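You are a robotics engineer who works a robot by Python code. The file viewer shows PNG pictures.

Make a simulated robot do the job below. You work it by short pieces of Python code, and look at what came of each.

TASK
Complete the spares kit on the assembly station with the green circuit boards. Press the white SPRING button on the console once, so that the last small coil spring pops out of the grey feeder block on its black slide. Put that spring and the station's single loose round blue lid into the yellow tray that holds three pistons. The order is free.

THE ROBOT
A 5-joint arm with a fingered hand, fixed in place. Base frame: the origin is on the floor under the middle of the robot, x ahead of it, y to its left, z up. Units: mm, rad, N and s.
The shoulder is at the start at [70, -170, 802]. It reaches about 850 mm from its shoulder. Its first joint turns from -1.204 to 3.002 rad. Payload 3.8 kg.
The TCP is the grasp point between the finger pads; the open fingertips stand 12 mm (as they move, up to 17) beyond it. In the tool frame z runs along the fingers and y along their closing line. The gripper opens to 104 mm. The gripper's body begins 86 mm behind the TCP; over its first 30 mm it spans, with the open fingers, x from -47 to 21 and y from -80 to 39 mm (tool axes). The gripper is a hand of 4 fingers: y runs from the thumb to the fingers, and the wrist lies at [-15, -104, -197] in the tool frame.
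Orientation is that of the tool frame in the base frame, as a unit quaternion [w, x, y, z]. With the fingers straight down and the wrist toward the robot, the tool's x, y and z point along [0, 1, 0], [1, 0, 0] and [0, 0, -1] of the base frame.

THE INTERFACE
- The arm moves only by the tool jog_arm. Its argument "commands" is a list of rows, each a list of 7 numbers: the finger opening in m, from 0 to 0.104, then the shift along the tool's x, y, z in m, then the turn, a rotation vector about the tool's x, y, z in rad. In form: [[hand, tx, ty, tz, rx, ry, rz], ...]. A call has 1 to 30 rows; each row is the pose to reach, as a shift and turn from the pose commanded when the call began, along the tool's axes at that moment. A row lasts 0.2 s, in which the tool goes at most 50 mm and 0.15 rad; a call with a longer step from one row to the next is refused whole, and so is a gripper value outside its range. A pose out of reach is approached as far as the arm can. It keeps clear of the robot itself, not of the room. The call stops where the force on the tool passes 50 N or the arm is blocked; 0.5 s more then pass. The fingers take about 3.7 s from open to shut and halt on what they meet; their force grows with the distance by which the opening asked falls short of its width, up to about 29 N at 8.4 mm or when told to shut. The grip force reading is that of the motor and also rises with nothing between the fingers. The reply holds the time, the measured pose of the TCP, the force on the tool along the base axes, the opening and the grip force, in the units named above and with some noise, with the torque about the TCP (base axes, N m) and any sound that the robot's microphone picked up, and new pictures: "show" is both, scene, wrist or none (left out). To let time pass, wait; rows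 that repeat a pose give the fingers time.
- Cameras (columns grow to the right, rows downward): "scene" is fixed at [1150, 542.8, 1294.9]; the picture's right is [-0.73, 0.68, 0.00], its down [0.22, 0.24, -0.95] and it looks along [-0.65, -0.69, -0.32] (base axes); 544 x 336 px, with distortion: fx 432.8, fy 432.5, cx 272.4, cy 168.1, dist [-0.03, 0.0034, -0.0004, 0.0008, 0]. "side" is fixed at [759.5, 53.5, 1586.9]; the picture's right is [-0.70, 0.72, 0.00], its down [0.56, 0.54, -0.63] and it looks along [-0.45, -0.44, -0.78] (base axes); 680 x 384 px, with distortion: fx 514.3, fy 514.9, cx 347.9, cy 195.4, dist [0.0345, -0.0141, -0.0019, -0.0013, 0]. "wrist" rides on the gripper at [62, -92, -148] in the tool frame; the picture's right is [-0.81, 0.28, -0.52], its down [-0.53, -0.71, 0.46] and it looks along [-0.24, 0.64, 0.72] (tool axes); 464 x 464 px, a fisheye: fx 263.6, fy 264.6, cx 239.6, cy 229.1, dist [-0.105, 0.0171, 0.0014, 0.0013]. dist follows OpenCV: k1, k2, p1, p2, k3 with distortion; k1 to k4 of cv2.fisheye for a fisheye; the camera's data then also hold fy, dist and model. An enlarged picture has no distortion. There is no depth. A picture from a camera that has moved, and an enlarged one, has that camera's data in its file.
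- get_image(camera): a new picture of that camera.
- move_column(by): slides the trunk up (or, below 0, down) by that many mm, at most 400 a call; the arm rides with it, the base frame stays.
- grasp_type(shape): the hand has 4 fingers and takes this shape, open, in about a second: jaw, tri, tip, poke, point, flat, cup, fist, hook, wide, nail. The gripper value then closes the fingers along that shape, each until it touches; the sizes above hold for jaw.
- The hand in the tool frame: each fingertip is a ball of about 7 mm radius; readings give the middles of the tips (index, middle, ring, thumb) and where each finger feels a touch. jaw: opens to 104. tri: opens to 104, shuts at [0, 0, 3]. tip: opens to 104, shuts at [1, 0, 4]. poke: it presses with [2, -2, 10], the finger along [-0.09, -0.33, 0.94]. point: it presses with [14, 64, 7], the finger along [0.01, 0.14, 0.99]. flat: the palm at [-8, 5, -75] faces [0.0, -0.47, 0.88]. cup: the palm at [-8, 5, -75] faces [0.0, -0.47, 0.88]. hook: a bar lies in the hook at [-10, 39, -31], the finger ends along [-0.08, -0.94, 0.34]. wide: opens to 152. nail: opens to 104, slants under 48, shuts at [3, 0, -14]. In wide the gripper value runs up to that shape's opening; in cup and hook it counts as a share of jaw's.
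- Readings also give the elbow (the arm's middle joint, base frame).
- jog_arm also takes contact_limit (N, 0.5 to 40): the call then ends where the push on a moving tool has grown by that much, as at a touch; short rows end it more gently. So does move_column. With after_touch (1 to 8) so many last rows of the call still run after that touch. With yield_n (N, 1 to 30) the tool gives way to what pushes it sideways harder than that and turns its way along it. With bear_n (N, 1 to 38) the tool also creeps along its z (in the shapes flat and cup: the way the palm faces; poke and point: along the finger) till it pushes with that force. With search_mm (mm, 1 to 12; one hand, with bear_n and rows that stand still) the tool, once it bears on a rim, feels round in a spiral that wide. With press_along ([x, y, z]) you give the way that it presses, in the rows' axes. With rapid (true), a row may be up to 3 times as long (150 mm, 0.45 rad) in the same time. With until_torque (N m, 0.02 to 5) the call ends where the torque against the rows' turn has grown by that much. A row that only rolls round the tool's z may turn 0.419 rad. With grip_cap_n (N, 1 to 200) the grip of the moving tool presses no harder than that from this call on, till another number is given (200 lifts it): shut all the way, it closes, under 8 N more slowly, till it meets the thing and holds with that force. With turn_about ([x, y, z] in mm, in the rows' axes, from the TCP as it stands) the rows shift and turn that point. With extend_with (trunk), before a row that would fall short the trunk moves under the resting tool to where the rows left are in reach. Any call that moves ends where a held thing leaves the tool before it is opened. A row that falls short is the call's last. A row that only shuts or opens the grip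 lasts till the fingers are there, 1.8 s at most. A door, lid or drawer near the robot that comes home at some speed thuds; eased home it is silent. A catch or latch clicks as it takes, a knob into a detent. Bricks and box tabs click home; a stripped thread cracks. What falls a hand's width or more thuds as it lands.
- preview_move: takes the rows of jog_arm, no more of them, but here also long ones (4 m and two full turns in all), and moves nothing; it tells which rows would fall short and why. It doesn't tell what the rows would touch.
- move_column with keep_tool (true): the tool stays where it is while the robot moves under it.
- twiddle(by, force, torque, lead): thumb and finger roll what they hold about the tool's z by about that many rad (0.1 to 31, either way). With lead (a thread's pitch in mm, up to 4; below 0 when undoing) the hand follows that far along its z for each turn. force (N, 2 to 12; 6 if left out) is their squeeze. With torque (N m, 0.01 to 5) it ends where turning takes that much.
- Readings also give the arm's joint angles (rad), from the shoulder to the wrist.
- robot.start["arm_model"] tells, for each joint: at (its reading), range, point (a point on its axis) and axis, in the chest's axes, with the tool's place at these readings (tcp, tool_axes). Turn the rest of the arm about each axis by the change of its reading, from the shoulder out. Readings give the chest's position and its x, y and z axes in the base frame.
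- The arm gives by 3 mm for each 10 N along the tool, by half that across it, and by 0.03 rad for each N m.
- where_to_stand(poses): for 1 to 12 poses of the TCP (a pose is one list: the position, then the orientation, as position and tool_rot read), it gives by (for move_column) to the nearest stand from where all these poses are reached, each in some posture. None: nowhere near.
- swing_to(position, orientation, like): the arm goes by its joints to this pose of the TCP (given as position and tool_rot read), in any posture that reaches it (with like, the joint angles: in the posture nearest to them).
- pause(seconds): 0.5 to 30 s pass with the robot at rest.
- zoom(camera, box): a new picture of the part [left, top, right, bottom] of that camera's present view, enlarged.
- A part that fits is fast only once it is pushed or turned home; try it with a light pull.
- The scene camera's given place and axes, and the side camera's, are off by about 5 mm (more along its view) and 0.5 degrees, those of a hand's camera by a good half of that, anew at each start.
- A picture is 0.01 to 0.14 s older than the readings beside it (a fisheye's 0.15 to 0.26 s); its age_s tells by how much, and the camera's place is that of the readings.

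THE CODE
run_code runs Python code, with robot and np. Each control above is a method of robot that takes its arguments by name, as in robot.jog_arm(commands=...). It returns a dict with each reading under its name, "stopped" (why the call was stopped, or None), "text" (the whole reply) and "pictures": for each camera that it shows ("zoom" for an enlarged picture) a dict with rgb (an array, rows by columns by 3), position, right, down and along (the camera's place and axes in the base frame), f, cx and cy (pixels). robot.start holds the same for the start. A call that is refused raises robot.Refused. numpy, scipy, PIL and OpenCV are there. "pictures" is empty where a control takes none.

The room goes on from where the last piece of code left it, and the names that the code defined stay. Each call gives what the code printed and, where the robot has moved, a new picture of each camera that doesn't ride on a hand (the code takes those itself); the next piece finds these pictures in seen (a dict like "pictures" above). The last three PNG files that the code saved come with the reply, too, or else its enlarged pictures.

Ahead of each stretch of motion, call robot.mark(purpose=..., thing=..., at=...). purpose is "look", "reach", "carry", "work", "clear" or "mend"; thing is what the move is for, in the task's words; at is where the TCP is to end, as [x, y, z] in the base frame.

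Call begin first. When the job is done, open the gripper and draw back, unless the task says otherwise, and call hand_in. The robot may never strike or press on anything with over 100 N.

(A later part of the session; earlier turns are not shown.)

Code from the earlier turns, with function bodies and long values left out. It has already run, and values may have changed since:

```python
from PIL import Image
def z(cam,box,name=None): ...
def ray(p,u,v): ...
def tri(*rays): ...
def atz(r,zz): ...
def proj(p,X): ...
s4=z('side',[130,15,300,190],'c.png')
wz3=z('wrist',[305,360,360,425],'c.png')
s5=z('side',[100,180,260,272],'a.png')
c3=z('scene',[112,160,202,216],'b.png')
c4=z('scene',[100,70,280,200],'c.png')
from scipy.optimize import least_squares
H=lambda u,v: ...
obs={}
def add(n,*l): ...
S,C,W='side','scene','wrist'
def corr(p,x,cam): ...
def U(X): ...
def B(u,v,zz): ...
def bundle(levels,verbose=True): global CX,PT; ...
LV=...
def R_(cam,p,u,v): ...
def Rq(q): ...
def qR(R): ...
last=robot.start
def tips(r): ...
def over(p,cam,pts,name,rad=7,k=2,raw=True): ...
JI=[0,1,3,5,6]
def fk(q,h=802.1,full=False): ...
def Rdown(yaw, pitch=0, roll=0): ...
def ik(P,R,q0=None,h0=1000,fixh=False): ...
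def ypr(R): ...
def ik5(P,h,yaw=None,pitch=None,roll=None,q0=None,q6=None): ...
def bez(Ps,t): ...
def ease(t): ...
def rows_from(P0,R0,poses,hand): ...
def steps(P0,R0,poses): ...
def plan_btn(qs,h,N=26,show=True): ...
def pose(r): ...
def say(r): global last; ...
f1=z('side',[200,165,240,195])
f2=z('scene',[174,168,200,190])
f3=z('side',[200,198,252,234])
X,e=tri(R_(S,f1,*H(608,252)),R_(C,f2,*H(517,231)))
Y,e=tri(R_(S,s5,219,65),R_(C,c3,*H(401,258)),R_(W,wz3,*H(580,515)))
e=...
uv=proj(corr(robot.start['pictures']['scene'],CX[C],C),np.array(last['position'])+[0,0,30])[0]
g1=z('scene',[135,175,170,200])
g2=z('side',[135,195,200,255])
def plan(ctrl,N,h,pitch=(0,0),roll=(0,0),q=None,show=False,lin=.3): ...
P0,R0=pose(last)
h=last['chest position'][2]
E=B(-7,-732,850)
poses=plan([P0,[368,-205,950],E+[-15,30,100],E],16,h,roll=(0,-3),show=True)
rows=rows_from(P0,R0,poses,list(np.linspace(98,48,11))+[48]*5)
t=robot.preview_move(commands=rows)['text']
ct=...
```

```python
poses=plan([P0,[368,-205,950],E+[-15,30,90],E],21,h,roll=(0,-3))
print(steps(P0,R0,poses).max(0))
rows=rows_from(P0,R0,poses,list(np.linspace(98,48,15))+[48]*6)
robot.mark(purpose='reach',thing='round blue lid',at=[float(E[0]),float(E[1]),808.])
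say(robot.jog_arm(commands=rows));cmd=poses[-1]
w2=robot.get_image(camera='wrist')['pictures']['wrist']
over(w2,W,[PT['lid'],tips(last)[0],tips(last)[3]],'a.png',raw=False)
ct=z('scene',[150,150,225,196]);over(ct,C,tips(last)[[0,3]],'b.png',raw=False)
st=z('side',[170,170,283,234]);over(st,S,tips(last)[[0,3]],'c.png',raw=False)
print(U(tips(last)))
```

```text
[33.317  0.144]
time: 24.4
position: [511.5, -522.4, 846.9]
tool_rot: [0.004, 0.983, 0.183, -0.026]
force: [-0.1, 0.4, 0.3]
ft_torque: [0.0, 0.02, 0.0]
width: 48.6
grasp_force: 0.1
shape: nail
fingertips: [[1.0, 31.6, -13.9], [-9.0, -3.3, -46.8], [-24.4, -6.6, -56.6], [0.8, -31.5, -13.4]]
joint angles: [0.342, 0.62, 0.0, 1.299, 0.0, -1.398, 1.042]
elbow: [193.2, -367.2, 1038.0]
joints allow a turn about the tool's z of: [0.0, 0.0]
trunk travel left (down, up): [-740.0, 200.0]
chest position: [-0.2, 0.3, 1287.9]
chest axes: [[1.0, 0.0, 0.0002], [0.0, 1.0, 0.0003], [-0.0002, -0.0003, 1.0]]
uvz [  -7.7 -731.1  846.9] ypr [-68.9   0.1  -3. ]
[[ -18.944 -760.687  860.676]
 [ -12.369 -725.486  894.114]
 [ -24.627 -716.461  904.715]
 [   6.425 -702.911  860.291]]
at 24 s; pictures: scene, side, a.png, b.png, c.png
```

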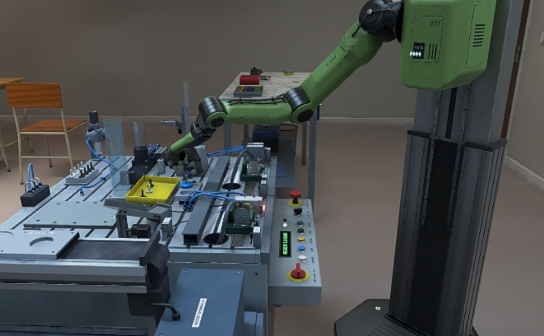

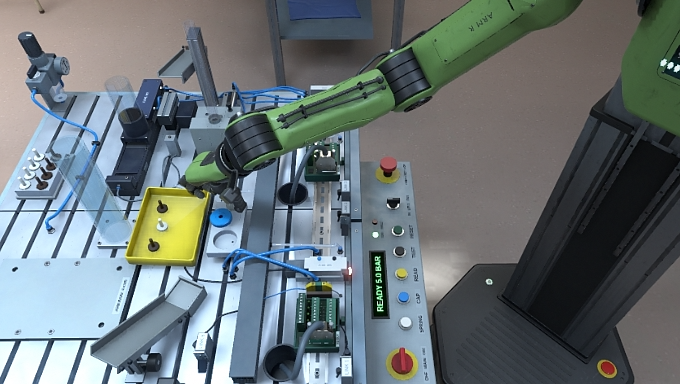

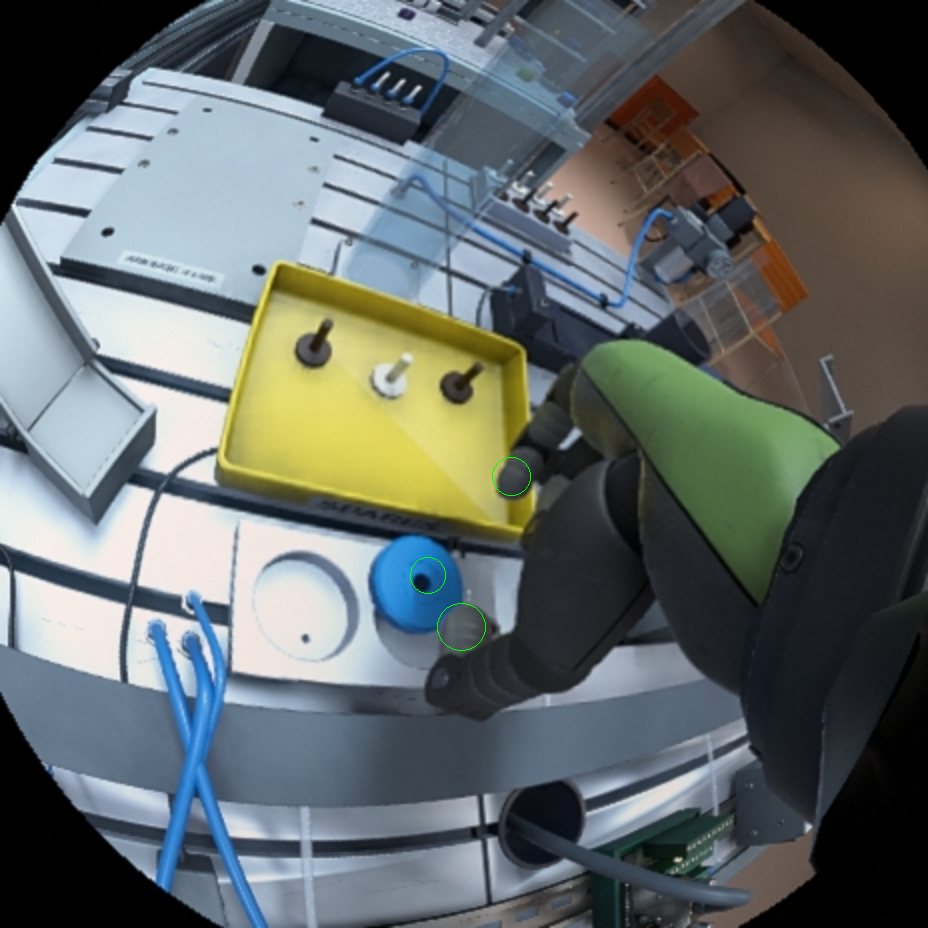

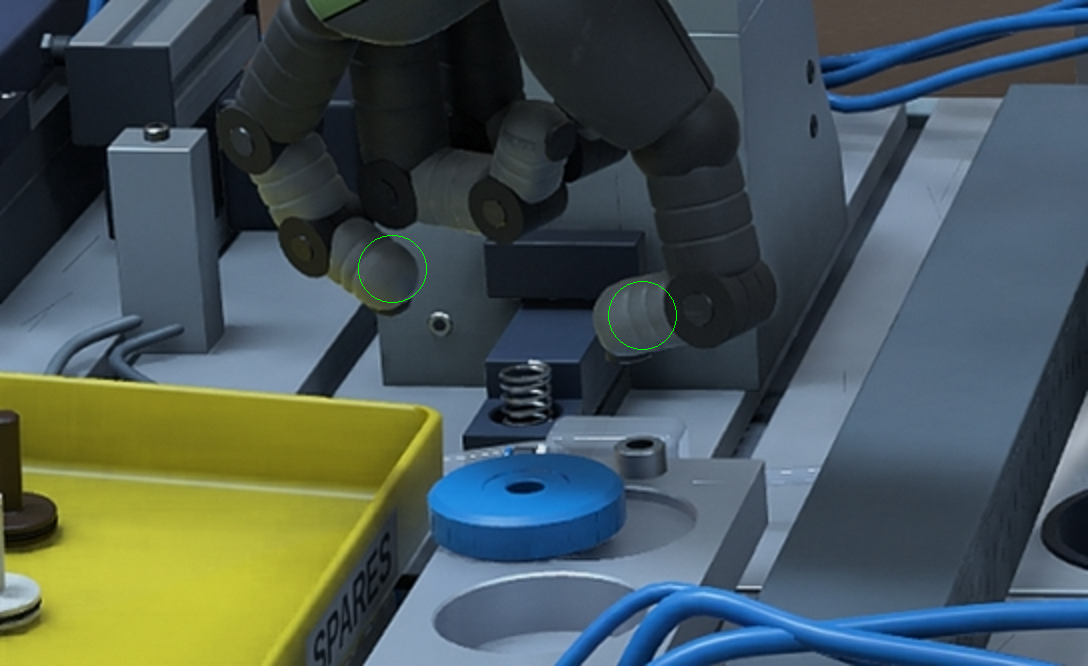

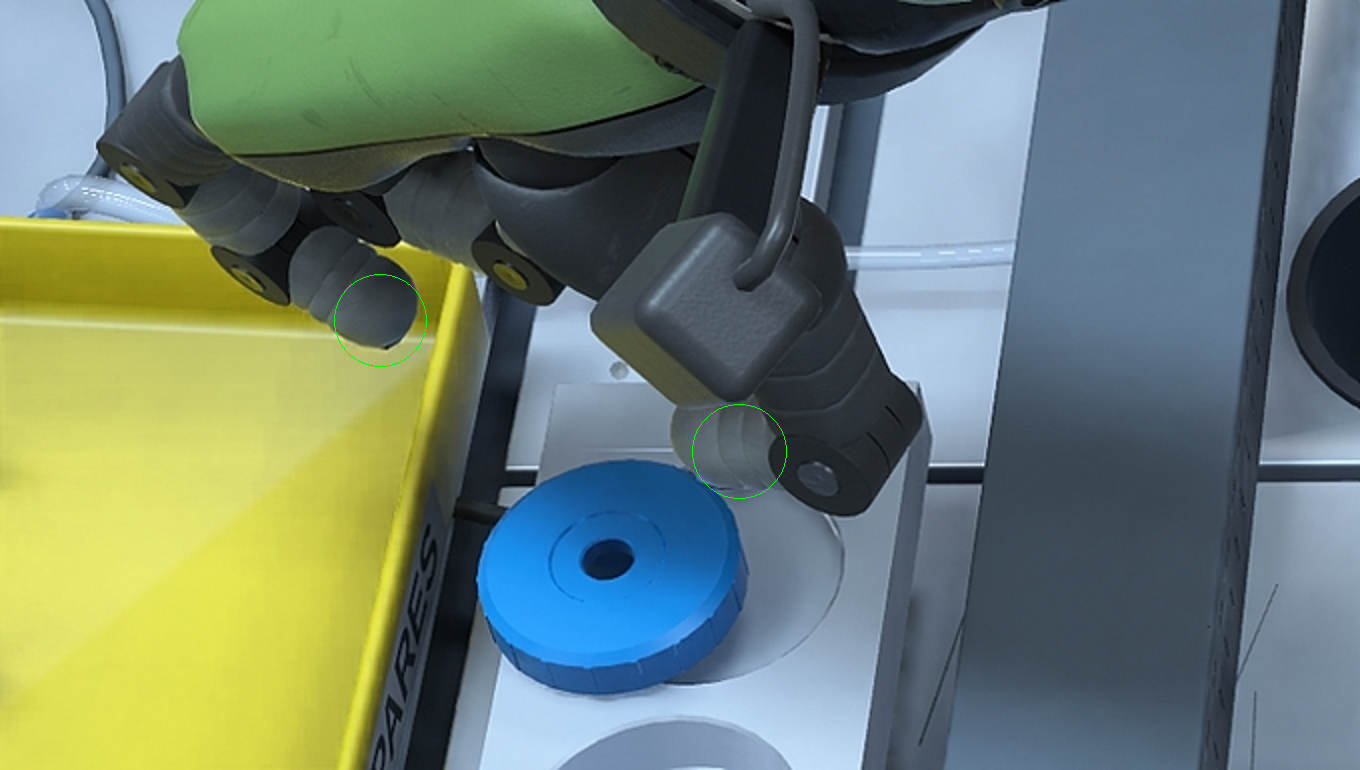

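```python
def sv(p,name,k=2): Image.fromarray(p['rgb']).resize((p['rgb'].shape[1]*k,p['rgb'].shape[0]*k),Image.BICUBIC).save(name)
def svg(p,name,k=2,g=.6):
    im=(255*(p['rgb']/255.)**g).astype(np.uint8)
    Image.fromarray(im).resize((im.shape[1]*k,im.shape[0]*k),Image.BICUBIC).save(name)
k1=z('scene',[166,160,206,180]);svg(k1,'a.png')
k2=z('wrist',[180,220,285,350]);svg(k2,'b.png')
k3=z('wrist',[105,125,280,345]);sv(k3,'c.png')
for p in (w2,k2,k3): print(p['position'],p['along'],p['right'])
```

```text
[ 543.8 -412.1  993.4] [-0.029 -0.704 -0.71 ] [-0.63  -0.538  0.56 ]
[ 543.8 -412.1  993.4] [-0.029 -0.704 -0.71 ] [-0.63  -0.538  0.56 ]
[ 543.8 -412.1  993.4] [-0.029 -0.704 -0.71 ] [-0.63  -0.538  0.56 ]
at 24 s; pictures: a.png, b.png, c.png
```

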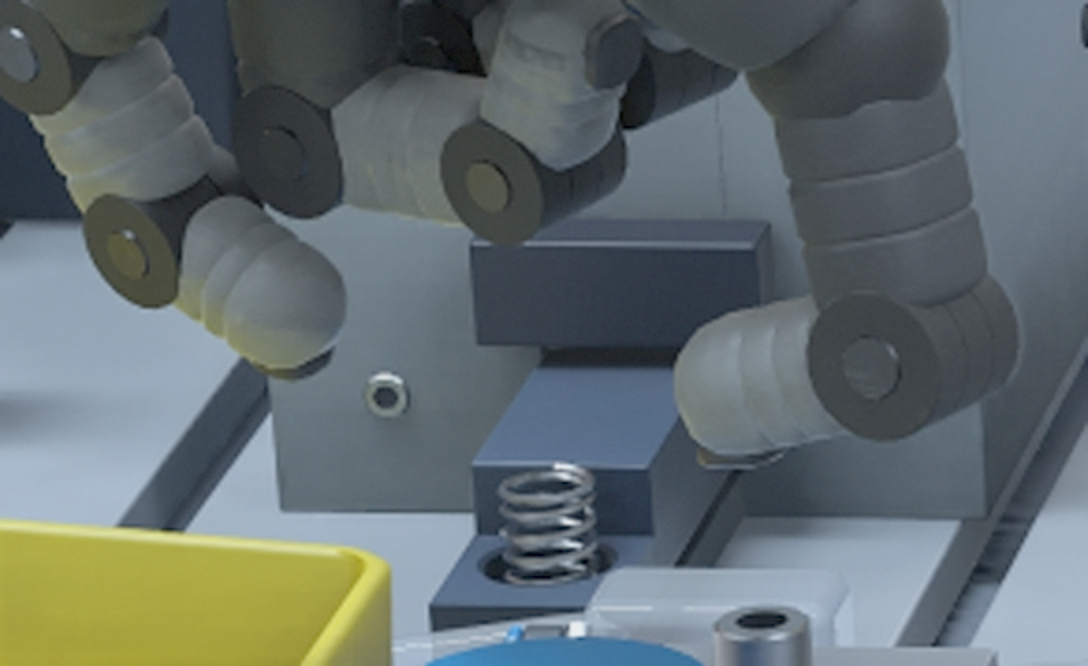

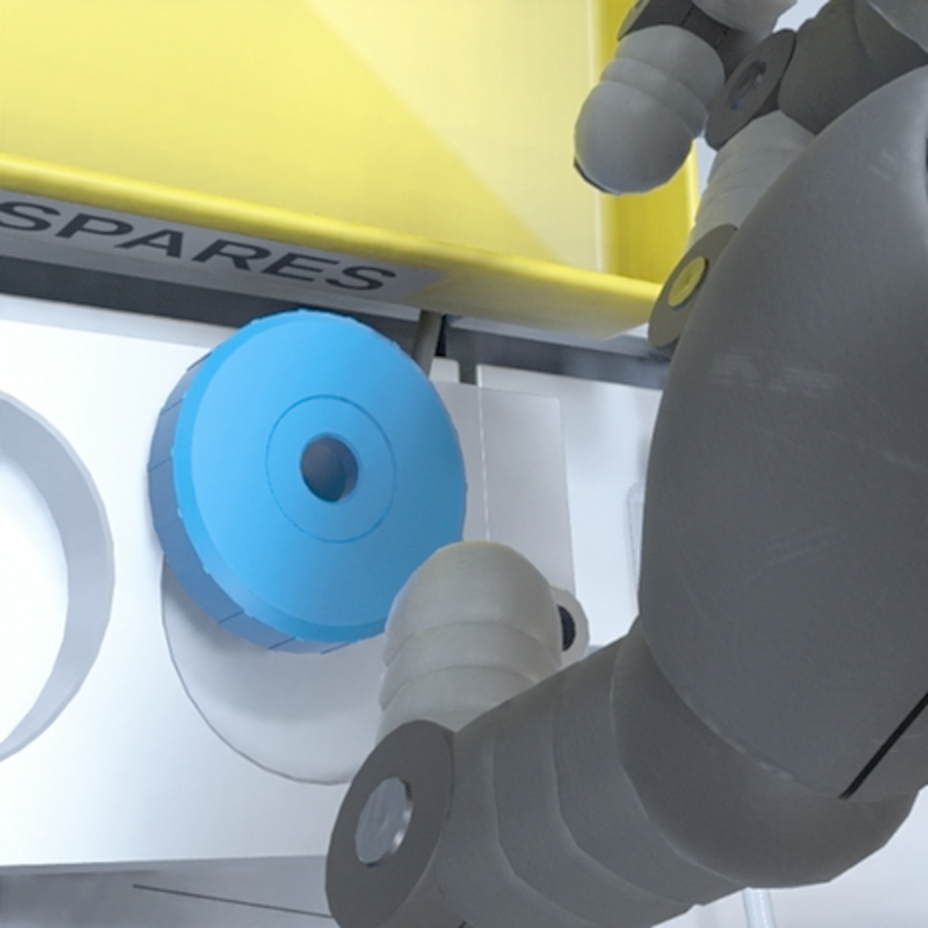

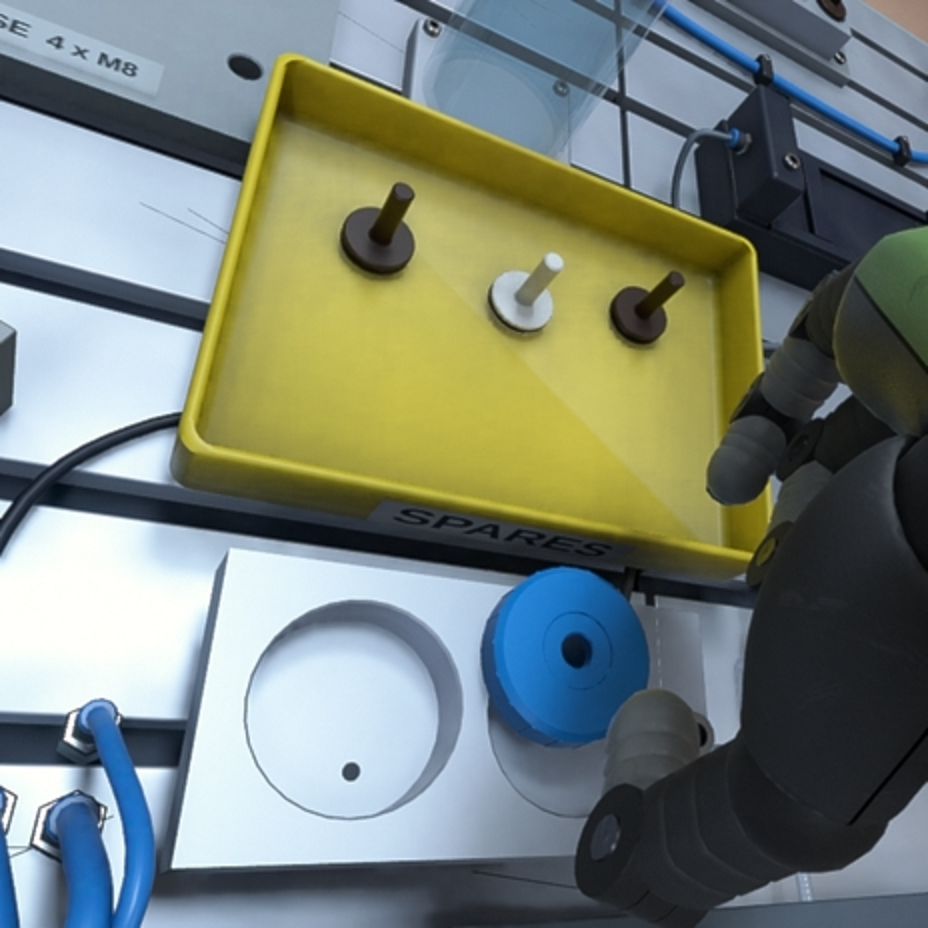

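```python
add('lid',(W,k2,H(330.5,467.5)));
add('p1',(W,k3,H(675,278)));add('p2',(W,k3,H(553,261)));add('p3',(W,k3,H(404,191)))
add('hole',(W,k3,H(351,771)));add('b_nearL',(W,k3,H(229,549)))
add('t_nearL',(W,k3,H(285,55)));add('t_farL',(W,k3,H(750,242)));add('t_nearR',(W,k3,H(188,444)))
add('idx1',(C,k1,H(283,303)),(W,k2,H(633,133)),(S,st,H(375,303)))
add('thb1',(C,k1,H(745,385)),(W,k2,H(472,628)),(S,st,H(720,440)))
ANCH={'idx1':(tips(last)[0],1.5),'thb1':(tips(last)[3],2.0)}
from scipy.sparse import lil_matrix
def bundle(levels,verbose=True):
    global CX,PT,WX
    names=list(obs)
    X0=np.array([tri(*[ray(p,*uv) for c,p,uv in obs[n]])[0] for n in names])
    keys=sorted({tuple(p['position']) for n in names for c,p,uv in obs[n] if c==W})
    idx={S:0,C:1,W:2};nc=18+6*len(keys)
    sig=np.array([[3.5,3.5,6,.006,.006,.006]]*2+[[2,2,3,.0035,.0035,.0035]]+[[.5,.5,.5,.0015,.0015,.0015]]*len(keys)).ravel()
    def res(x):
        cx=x[:nc].reshape(-1,6);X=x[nc:].reshape(-1,3);out=list(x[:nc]/sig)
        cache={}
        for i,n in enumerate(names):
            for c,p,uv in obs[n]:
                if id(p) not in cache: cache[id(p)]=corr(p,cx[idx[c]]+(cx[3+keys.index(tuple(p['position']))] if c==W else 0),c)
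                q=cache[id(p)]
                d=X[i]-q['position'];zc=d@q['along']
                e=np.array([d@q['right']/zc*q['f']+q['cx'],d@q['down']/zc*q['f']+q['cy']])-uv
                s_=max(.7,0.3*p['f']/zc)
                out+=list(e/s_/(3 if n[:2]=='t_' or n in ANCH else 1))
            if n in ANCH: out+=list((X[i]-ANCH[n][0])/ANCH[n][1])
        for g in levels:
            zz=np.array([X[names.index(n),2] for n in g]);out+=list((zz-zz.mean())/.2)
        return np.array(out)
    r=least_squares(res,np.r_[np.zeros(nc),X0.ravel()],x_scale=np.r_[sig,np.ones(X0.size)],loss='soft_l1',f_scale=2)
    CX={k:r.x[:18].reshape(3,6)[i] for k,i in idx.items()}
    PT=dict(zip(names,r.x[nc:].reshape(-1,3)))
    cov=np.linalg.inv(r.jac.T@r.jac);sd=np.sqrt(np.diag(cov))[nc:].reshape(-1,3)
    print(r.x[:nc].reshape(-1,6),'cost',r.cost,len(r.fun))
    if verbose:
        for n,s_ in zip(names,sd): print(n,PT[n].round(1),U(PT[n]).round(1),s_.round(1),(U(PT[n]-ANCH[n][0]).round(1) if n in ANCH else ''))
bundle(LV)
for uv in [(163,570),(185,690),(250,762),(340,783)]: print('pocket rim',U(atz(R_(W,k2,*H(*uv)),PT['b_farR'][2])))
for uv in [(984,400),(900,260),(780,223),(900,555),(720,617)]: print('pocket rim',U(atz(R_(S,f3,*H(*uv)),PT['b_farR'][2])))
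print('thumb joint face',U(tri(R_(C,k1,*H(870,367)),R_(W,k2,*H(382,820)),R_(S,st,*H(817,478)))[0]))
print('index joint face',U(tri(R_(C,k1,*H(126,253)),R_(S,st,*H(245,278)))[0]))
```

```text
[[ 1.482  2.31  -0.856  0.005 -0.004 -0.006]
 [ 1.427  2.129 -1.349 -0.006 -0.    -0.002]
 [ 0.824 -1.2   -3.179  0.002 -0.003  0.002]
 [-0.193 -0.434 -0.016  0.001 -0.     0.   ]
 [ 0.227  0.276 -0.058  0.001 -0.001 -0.001]
 [ 0.018  0.061 -0.004 -0.001  0.001  0.001]] cost 51.42654829775252 269
white [ 363.8 -176.2  655.6] [ 132.7 -381.8  655.6] [1.  0.9 1.6] 
blue [ 325.2 -214.8  655.6] [  78.  -381.8  655.6] [0.9 0.8 1.7] 
disp1 [ 378.6 -204.3  649.5] [ 123.2 -412.1  649.5] [1.  0.9 1.7] 
disp2 [ 403.3 -229.9  648.8] [ 122.7 -447.7  648.8] [1.  0.9 1.6] 
lid [ 514.8 -518.1  819.2] [  -2.3 -730.4  819.2] [0.9 1.  1.3] 
bolt [ 478.5 -531.2  815.6] [ -37.2 -714.   815.6] [0.9 1.1 1.4] 
pocket [ 451.4 -622.4  790.6] [-120.9 -759.3  790.6] [1.  1.4 1.5] 
s1 [ 436.7 -682.1  851.5] [-173.5 -791.1  851.5] [1.  1.6 1.5] 
s2 [ 392.8 -638.6  851.5] [-173.9 -729.3  851.5] [1.  1.5 1.5] 
s3 [ 436.7 -682.2  792.9] [-173.6 -791.1  792.9] [1.  1.6 1.6] 
s4 [ 392.6 -638.5  792.9] [-173.9 -729.1  792.9] [1.  1.5 1.6] 
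p1 [ 574.  -630.9  817.8] [ -40.2 -852.   817.8] [1.  1.3 1.4] 
p2 [ 597.5 -593.7  817.6] [   2.7 -842.3  817.6] [1.  1.2 1.4] 
p3 [ 633.1 -566.6  817.3] [  47.  -848.3  817.3] [1.1 1.2 1.4] 
t_farR [ 490.6 -593.7  810.3] [ -72.9 -766.7  810.3] [1.1 1.6 1.6] 
t_farL [ 569.4 -684.3  810.4] [ -81.3 -886.5  810.4] [1.2 1.9 1.6] 
t_nearL [ 683.1 -570.8  810.4] [  79.4 -886.7  810.4] [1.2 1.5 1.6] 
t_nearR [ 603.1 -482.4  810.2] [  85.3 -767.5  810.2] [1.1 1.4 1.6] 
b_farR [ 455.6 -518.8  809.5] [ -44.7 -689.   809.5] [0.8 1.  1.3] 
b_nearL [ 578.4 -477.3  809.6] [  71.4 -746.5  809.6] [0.9 1.  1.3] 
hole [ 527.5 -471.9  796.8] [  39.3 -706.7  796.8] [0.9 1.  1.5] 
feedbaseL [ 446.2 -693.7  776.8] [-175.1 -806.   776.8] [1.1 1.7 1.7] 
stepL [ 451.9 -637.   799.2] [-130.9 -770.   799.2] [1.  1.4 1.5] 
stepR [ 436.6 -621.5  799.2] [-130.8 -748.2  799.2] [0.9 1.4 1.5] 
barL [ 432.4 -667.   815.5] [-165.9 -777.4  815.5] [1.  1.5 1.5] 
barR [ 407.2 -641.   815.6] [-165.4 -741.2  815.6] [1.  1.5 1.5] 
slideendL [ 469.3 -619.7  790.5] [-106.3 -770.   790.5] [1.  1.4 1.5] 
springtop [ 449.6 -623.8  799.8] [-123.2 -759.1  799.8] [1.  1.5 1.5] 
idx1 [ 523.9 -552.   860.2] [ -19.9 -760.8  860.2] [1.  1.2 1.2] [-0.9 -0.1 -0.4]
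thb1 [ 502.2 -493.6  860.1] [   6.  -704.1  860.1] [1.  1.2 1.4] [-0.4 -1.2 -0.2]
pocket rim [  14.709 -719.44   809.509]
pocket rim [  11.534 -706.295  809.509]
pocket rim [   3.327 -698.73   809.509]
pocket rim [  -8.259 -696.498  809.509]
pocket rim [  -8.79  -696.282  809.509]
pocket rim [ -24.44  -705.722  809.509]
pocket rim [ -28.682 -716.98   809.509]
pocket rim [   8.079 -701.478  809.509]
pocket rim [  14.646 -716.228  809.509]
thumb joint face [  19.448 -687.306  867.154]
index joint face [ -21.293 -779.124  864.724]
at 24 s; pictures: none, as the robot has not moved
```

```python
def track(Ps,pitch=0,roll=0,pr0=None):
    P0,R0=pose(last);h=last['chest position'][2];q=np.array(last['joint angles'])
    n=len(Ps);pitch=np.broadcast_to(pitch,n);roll=np.broadcast_to(roll,n)
    if pr0 is None: pr0=(pitch[0],roll[0])
    q,a_,e=ik5(P0,h,None,pr0[0],pr0[1],q);Rm=Rdown(*a_);poses=[]
    for P,p_,r_ in zip(Ps,pitch,roll):
        q=q.copy();q[3]=max(q[3],.45)
        q,a_,e=ik5(P,h,None,p_,r_,q)
        if e>.5: print('short',U(P),e,a_)
        poses.append((P,R0@Rm.T@Rdown(*a_)))
    print('end',U(P).round(1),q[JI],a_.round(1),'steps',steps(P0,R0,poses).max(0))
    return P0,R0,poses
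P0,R0=pose(last)
mid=(PT['idx1']+PT['thb1'])/2
sh=PT['lid']-mid;sh[2]=0;print(U(sh))
zs=[842,837,832,827,822,817,813,810,808]+list(np.arange(806.8,799,-1.2))
Ps=[np.r_[(P0+sh*min(1,(i+1)/4))[:2],zz] for i,zz in enumerate(zs)]
P0,R0,poses=track(Ps,0,-3)
robot.mark(purpose='reach',thing='round blue lid',at=[float(Ps[-1][0]),float(Ps[-1][1]),804.])
say(robot.jog_arm(commands=rows_from(P0,R0,poses,48),contact_limit=2.5))
print(U(tips(last)))
k1=z('scene',[168,171,208,191]);svg(k1,'a.png')
k2=z('wrist',[190,220,295,350]);svg(k2,'b.png')
k3=z('side',[185,195,260,237]);svg(k3,'c.png')
```

```text
[4.574 2.099 0.   ]
end [  -3.1 -729.   799.6] [ 0.31   0.579  1.189 -1.191  0.956] [-61.1  -0.   -3. ] steps [5.156 0.016]
time: 27.9
position: [513.2, -518.4, 807.0]
tool_rot: [0.006, 0.97, 0.24, -0.028]
force: [0.9, 0.0, 2.2]
ft_torque: [0.04, 0.03, 0.02]
width: 48.1
grasp_force: 0.1
shape: nail
fingertips: [[1.0, 31.6, -13.9], [-9.0, -3.3, -46.8], [-24.4, -6.6, -56.6], [0.9, -32.3, -14.3]]
touch: [-, -, -, [0.0, -32.6, -6.4]]
joint angles: [0.318, 0.583, 0.0, 1.206, 0.0, -1.227, 0.965]
elbow: [187.0, -354.2, 1025.8]
joints allow a turn about the tool's z of: [0.0, 0.0]
trunk travel left (down, up): [-740.0, 200.0]
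chest position: [-0.2, 0.6, 1287.9]
chest axes: [[1.0, 0.0, 0.0002], [0.0, 1.0, 0.0001], [-0.0002, -0.0001, 1.0]]
stopped in row 15: the force on the tool changed by as much as was asked; the commanded pose now lies on the row's line, as far along as the tool got
uvz [  -3.7 -729.5  807. ] ypr [-62.2   0.1  -3.3]
[[ -11.32  -760.191  820.763]
 [  -8.75  -724.515  854.244]
 [ -21.93  -716.998  864.916]
 [   7.512 -699.13   821.283]]
at 28 s; pictures: scene, side, a.png, b.png, c.png
```

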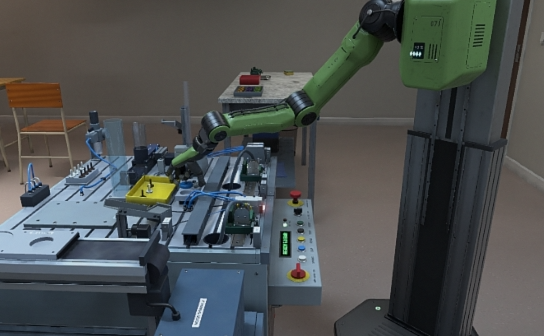

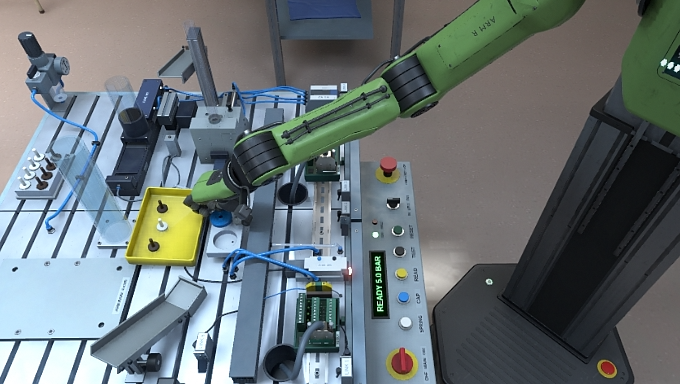

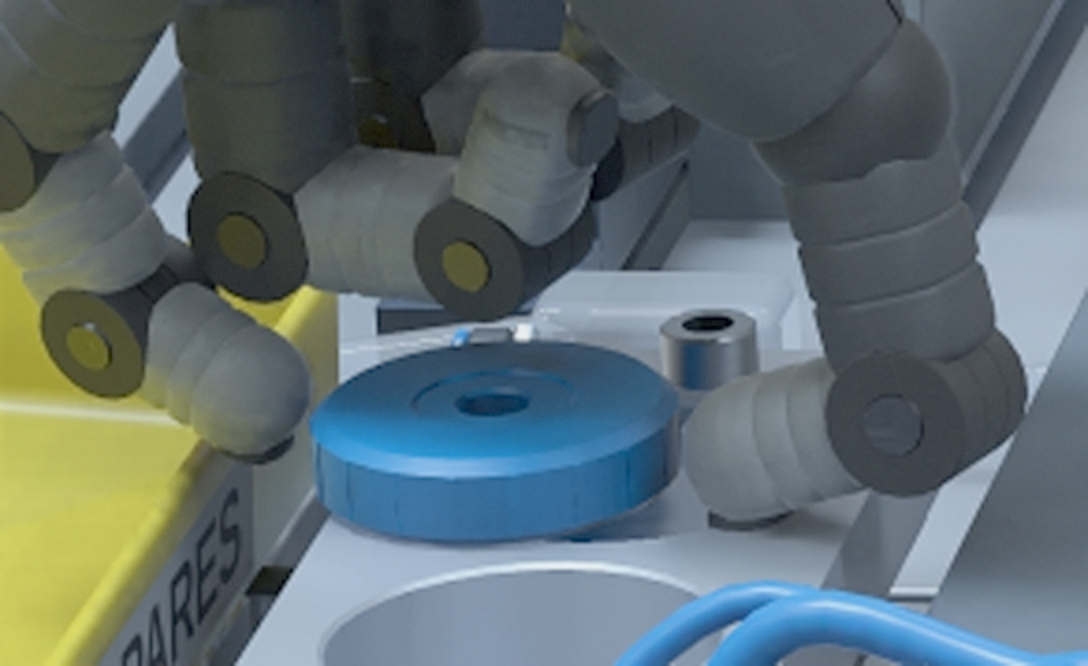

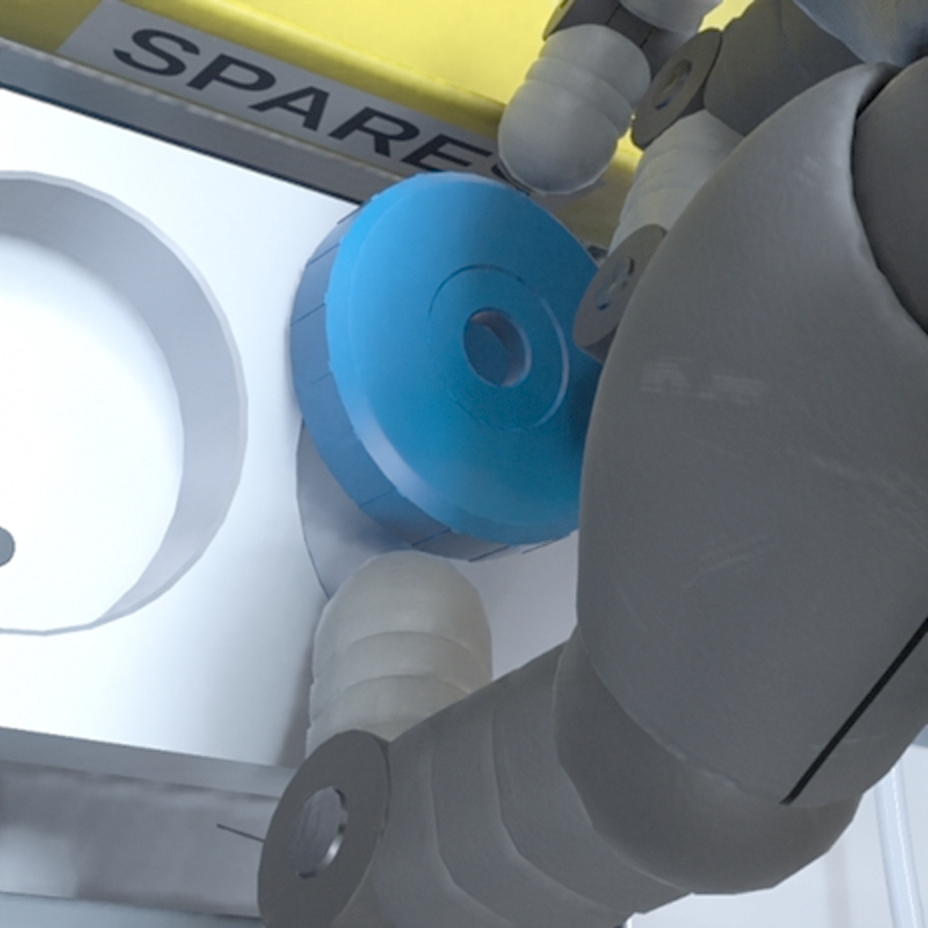

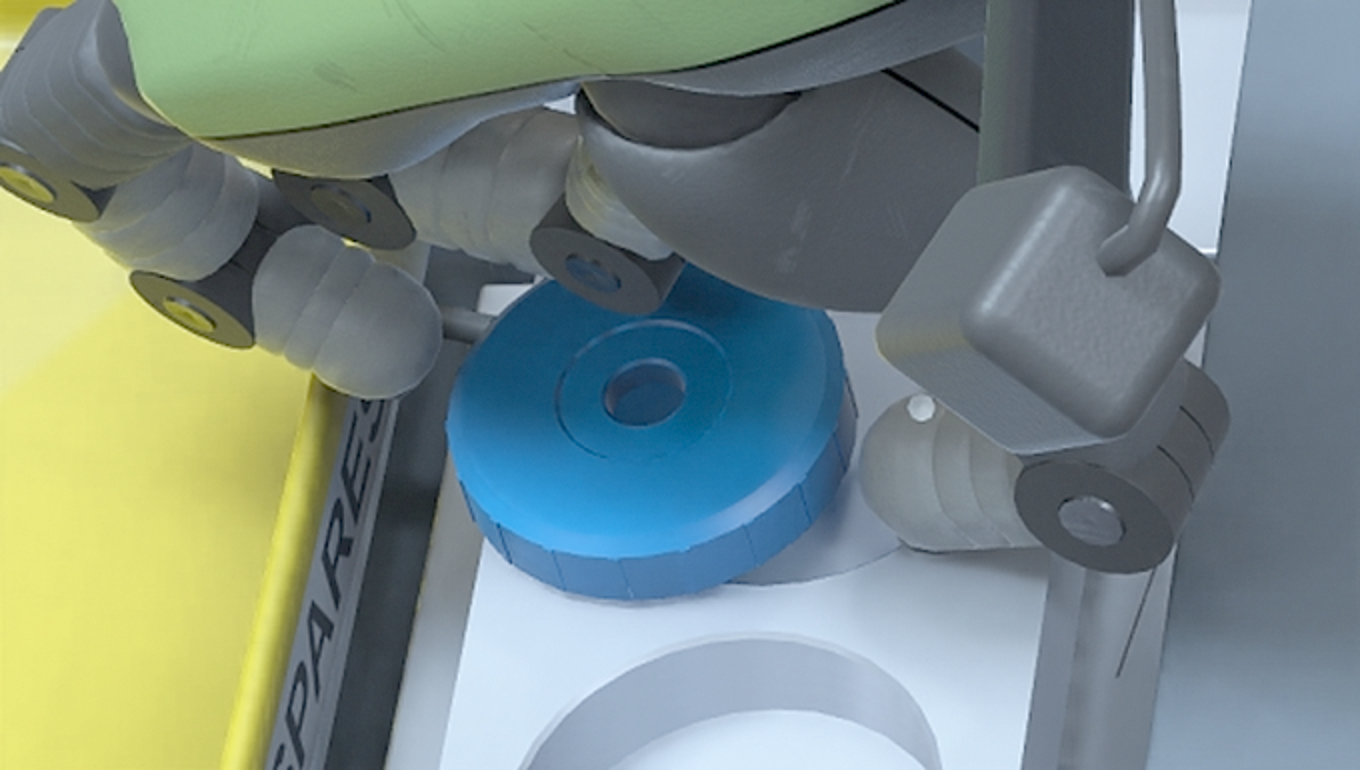

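```python
add('lid',(W,k2,H(498,347)),(C,k1,H(493,403)),(S,k3,H(645,392)))
add('idx2',(C,k1,H(248,391)),(W,k2,H(558,133)),(S,k3,H(378,338)))
add('thb2',(C,k1,H(754,450)),(W,k2,H(402,638)),(S,k3,H(935,470)))
ANCH.update({'idx2':(tips(last)[0],1.5),'thb2':(tips(last)[3],2.0)})
bundle(LV,False)
for n in ('lid','b_farR','idx1','thb1','idx2','thb2','springtop','pocket','t_farR','p1','p2','p3'): print(n,U(PT[n]).round(1),(U(PT[n]-ANCH[n][0]).round(1) if n in ANCH else ''))
print(k2['position'],np.array(last['position'])+Rq(last['tool_rot'])@np.array([62,-92,-148]))
```

```text
[[ 1.409  1.763 -1.562  0.005 -0.004 -0.005]
 [ 1.457  1.602 -1.38  -0.006 -0.001 -0.001]
 [ 1.485 -1.712 -4.112  0.002 -0.003  0.002]
 [-0.141 -0.448 -0.007  0.001 -0.     0.   ]
 [ 0.207  0.274 -0.049  0.001 -0.001 -0.001]
 [-0.033 -0.005  0.013  0.    -0.    -0.   ]
 [ 0.057  0.052 -0.052 -0.001  0.001  0.001]] cost 53.74129982997547 299
lid [  -2.2 -730.3  820.8] 
b_farR [ -44.6 -688.9  811. ] 
idx1 [ -20.2 -760.9  861.2] [-1.3 -0.2  0.5]
thb1 [   5.8 -704.1  861.2] [-0.6 -1.2  0.9]
idx2 [ -11.  -759.7  819.1] [ 0.3  0.5 -1.6]
thb2 [   7.5 -699.3  820.1] [ 0.  -0.2 -1.2]
springtop [-123.  -758.9  801.4] 
pocket [-120.7 -759.1  792.2] 
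t_farR [ -72.8 -766.6  811.8] 
p1 [ -40.1 -851.8  819.4] 
p2 [   2.8 -842.1  819.1] 
p3 [  47.1 -848.1  818.9] 
[ 533.8 -403.6  951.7] [ 532.678 -404.432  951.374]
at 28 s; pictures: none, as the robot has not moved
```

```python
say(robot.jog_arm(commands=[[0,0,0,0,0,0,0]]*2,grip_cap_n=5,bear_n=3.5))
print(U(tips(last)))
k1=z('scene',[168,171,208,191]);svg(k1,'a.png')
k2=z('wrist',[190,220,295,350]);svg(k2,'b.png')
k3=z('side',[185,195,260,237]);svg(k3,'c.png')
```

```text
time: 29.5
position: [514.6, -518.1, 806.1]
tool_rot: [0.005, 0.97, 0.243, -0.027]
force: [-0.3, 0.6, 3.7]
mean force: [-0.58, 0.68, 3.77]
ft_torque: [0.08, 0.02, 0.01]
width: 35.1
grasp_force: 5.5
shape: nail
fingertips: [[2.4, 23.9, -14.2], [-8.5, -3.4, -55.2], [-24.8, -5.2, -62.7], [0.9, -25.8, -15.6]]
touch: [[1.8, 20.1, -13.9], -, -, [3.6, -22.7, -12.0]]
joint angles: [0.319, 0.581, 0.0, 1.196, 0.0, -1.213, 0.958]
elbow: [190.1, -357.9, 1028.1]
joints allow a turn about the tool's z of: [0.0, 0.0]
trunk travel left (down, up): [-740.0, 200.0]
chest position: [-0.1, 0.1, 1286.9]
chest axes: [[1.0, 0.0, 0.0005], [0.0, 1.0, -0.0002], [-0.0005, 0.0002, 1.0]]
uvz [  -2.5 -730.2  806.1] ypr [-61.9   0.2  -3.1]
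[[  -6.39  -754.067  820.065]
 [  -6.771 -725.571  861.694]
 [ -21.439 -719.27   870.082]
 [   6.678 -706.1    821.715]]
at 30 s; pictures: scene, side, a.png, b.png, c.png
```

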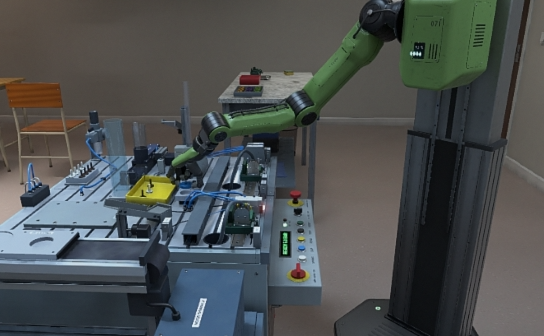

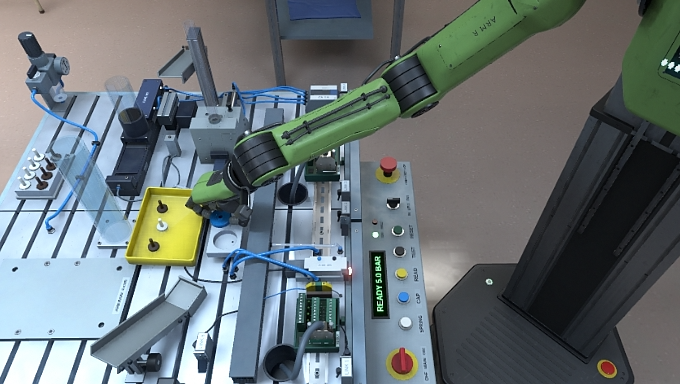

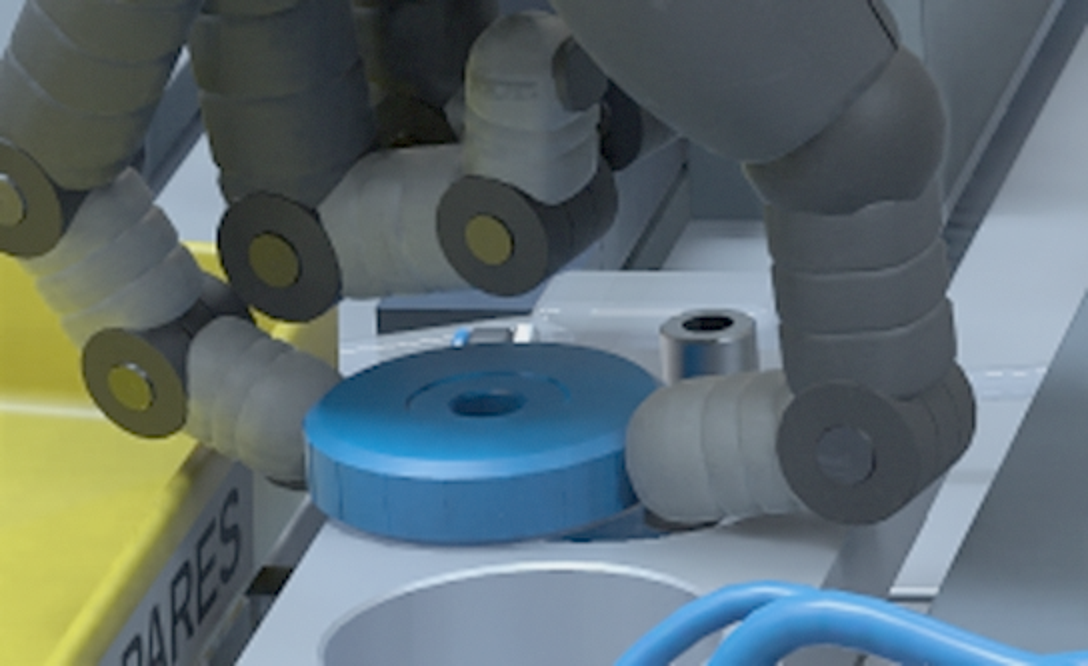

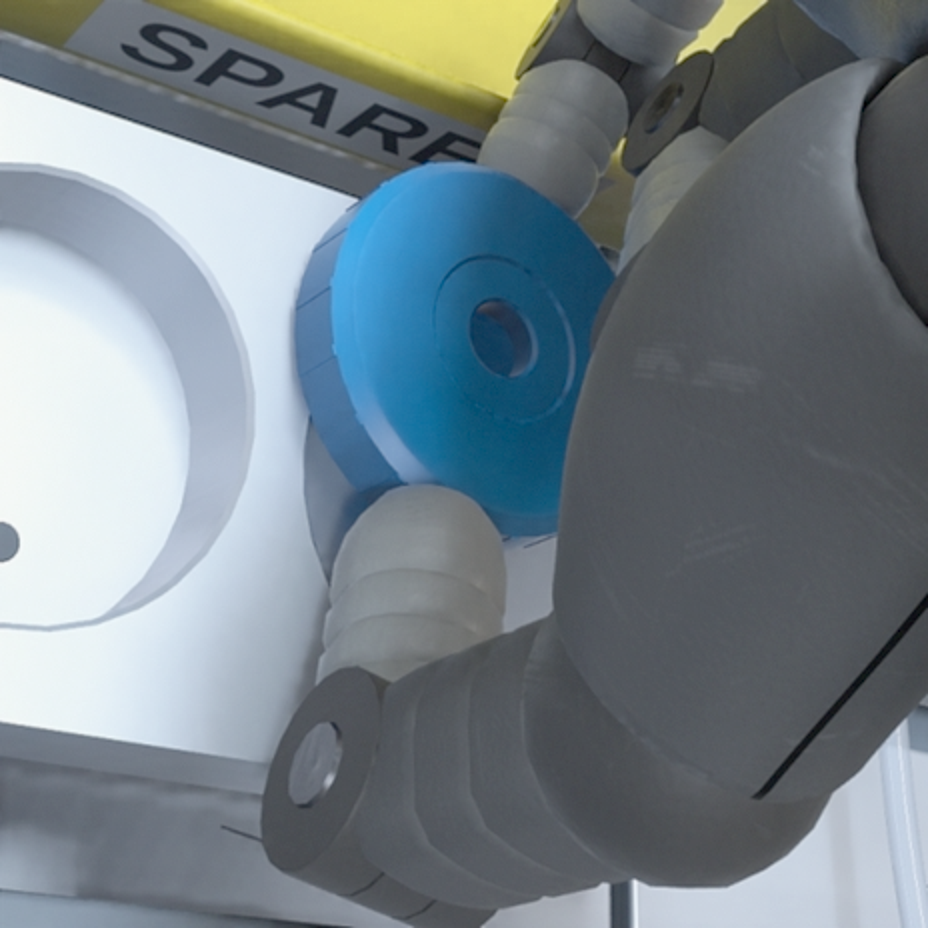

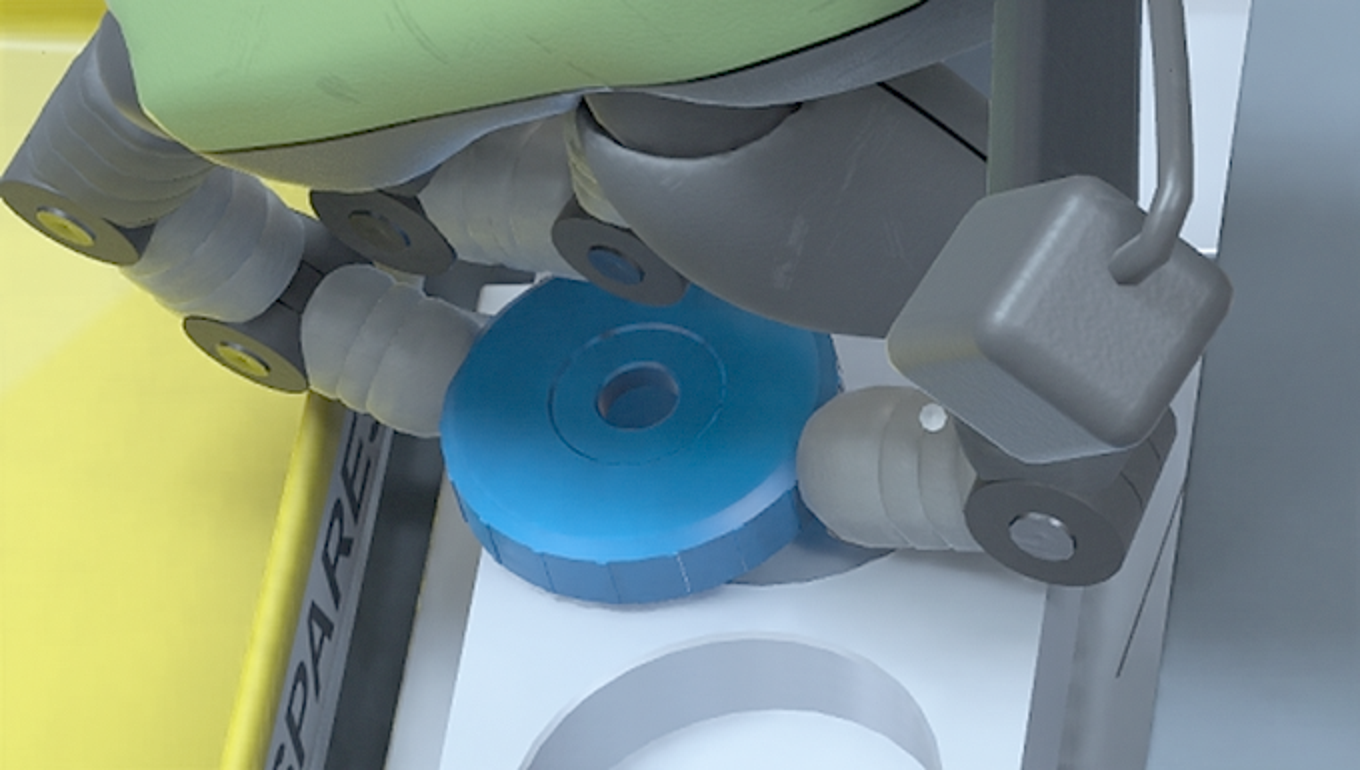

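```python
P0,R0=pose(last);Rgrip=R0.copy()
OFF=np.array([0,0,1.4])
def totool(X): return (R0.T@(X+OFF-P0)).round(1)
for n,l in [('thumbJ',[(C,k1,(846,455)),(W,k2,(315,763)),(S,k3,(1042,535))]),('idxDIP',[(C,k1,(130,386)),(S,k3,(240,358))]),('idxPIP',[(C,k1,(3,205)),(S,k3,(66,227))]),('midPIP',[(C,k1,(274,259)),(W,k2,(668,110)),(S,k3,(380,232))]),('midDIP',[(C,k1,(490,239)),(S,k3,(615,263))]),('lid',[(C,k1,(487,404)),(W,k2,(504,338)),(S,k3,(639,396))])]:
    X,e=tri(*[R_(c,p,*H(*uv)) for c,p,uv in l]);print(n,totool(X),e)
for uv in [(207,440),(400,478),(560,515),(720,546)]: print('rim inner',U(atz(R_(W,obs['p1'][-1][1],*H(*uv)),PT['t_farR'][2])))
for n in ('t_farR','t_farL','t_nearL','t_nearR'): print(n,U(PT[n]))
for h in (1287,1240,1190,1140):
    for u in (-45,-20,20,50):
        out=[]
        for roll in (-18,-3,12):
            q,a_,e=ik5(B(u,-812,788),h,None,0,roll,[.5,.6,0,.9,0,-1,.8]);out.append((round(a_[0]),round(q[3],2),round(e,1)))
        print(h,u,out,'elbow',U(fk(q,h,True)[2][2]).round())
```

```text
thumbJ [  5.6 -46.9 -18.6] [0.5, 0.8, 0.4]
idxDIP [  6.8  41.6 -16.2] [0.1, 0.1]
idxPIP [  8.8  54.  -37.6] [0.2, 0.2]
midPIP [ -4.4  28.5 -29.2] [0.6, 1.3, 0.7]
midDIP [ -3.8   0.2 -34.7] [0.1, 0.1]
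lid [  0.    0.7 -16.6] [0.4, 1.0, 0.5]
rim inner [  79.572 -768.932  811.831]
rim inner [  39.015 -768.956  811.831]
rim inner [  -2.302 -767.455  811.831]
rim inner [ -53.027 -767.465  811.831]
t_farR [ -72.768 -766.62   811.831]
t_farL [ -81.15  -886.325  811.907]
t_nearL [  79.461 -886.508  811.897]
t_nearR [  85.373 -767.414  811.717]
1287 -45 [(-36, np.float64(0.53), np.float64(0.0)), (-60, np.float64(0.44), np.float64(0.0)), (-81, np.float64(0.63), np.float64(0.0))] elbow [ -87. -432. 1071.]
1287 -20 [(-32, np.float64(0.52), np.float64(0.0)), (-56, np.float64(0.43), np.float64(0.0)), (-77, np.float64(0.62), np.float64(0.0))] elbow [ -76. -432. 1070.]
1287 20 [(-27, np.float64(0.47), np.float64(0.0)), (-49, np.float64(0.35), np.float64(0.0)), (-71, np.float64(0.57), np.float64(0.0))] elbow [ -55. -435. 1074.]
1287 50 [(-22, np.float64(0.37), np.float64(0.0)), (-43, np.float64(0.18), np.float64(0.0)), (-66, np.float64(0.5), np.float64(0.0))] elbow [ -37. -439. 1082.]
1240 -45 [(-41, np.float64(0.79), np.float64(0.0)), (-67, np.float64(0.73), np.float64(0.0)), (-87, np.float64(0.85), np.float64(0.0))] elbow [-103. -430. 1023.]
1240 -20 [(-37, np.float64(0.79), np.float64(0.0)), (-62, np.float64(0.73), np.float64(0.0)), (-83, np.float64(0.86), np.float64(0.0))] elbow [ -93. -429. 1021.]
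1240 20 [(-31, np.float64(0.77), np.float64(0.0)), (-55, np.float64(0.71), np.float64(0.0)), (-75, np.float64(0.83), np.float64(0.0))] elbow [ -74. -430. 1020.]
1240 50 [(-26, np.float64(0.73), np.float64(0.0)), (-50, np.float64(0.67), np.float64(0.0)), (-70, np.float64(0.8), np.float64(0.0))] elbow [ -57. -431. 1023.]
1190 -45 [(-46, np.float64(0.94), np.float64(0.0)), (-72, np.float64(0.89), np.float64(0.0)), (-93, np.float64(1.0), np.float64(0.0))] elbow [-109. -435.  981.]
1190 -20 [(-41, np.float64(0.95), np.float64(0.0)), (-67, np.float64(0.9), np.float64(0.0)), (-88, np.float64(1.01), np.float64(0.0))] elbow [-100. -434.  978.]
1190 20 [(-34, np.float64(0.94), np.float64(0.0)), (-59, np.float64(0.89), np.float64(0.0)), (-80, np.float64(1.0), np.float64(0.0))] elbow [ -82. -434.  976.]
1190 50 [(-29, np.float64(0.91), np.float64(0.0)), (-53, np.float64(0.87), np.float64(0.0)), (-74, np.float64(0.98), np.float64(0.0))] elbow [ -66. -434.  976.]
1140 -45 [(-49, np.float64(1.04), np.float64(0.0)), (-75, np.float64(1.0), np.float64(0.0)), (-97, np.float64(1.1), np.float64(0.0))] elbow [-111. -445.  943.]
1140 -20 [(-44, np.float64(1.05), np.float64(0.0)), (-70, np.float64(1.01), np.float64(0.0)), (-91, np.float64(1.11), np.float64(0.0))] elbow [-102. -443.  940.]
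1140 20 [(-37, np.float64(1.05), np.float64(0.0)), (-62, np.float64(1.01), np.float64(0.0)), (-83, np.float64(1.11), np.float64(0.0))] elbow [ -84. -442.  936.]
1140 50 [(-32, np.float64(1.03), np.float64(0.0)), (-56, np.float64(0.99), np.float64(0.0)), (-77, np.float64(1.09), np.float64(0.0))] elbow [ -69. -442.  936.]
at 30 s; pictures: none, as the robot has not moved
```

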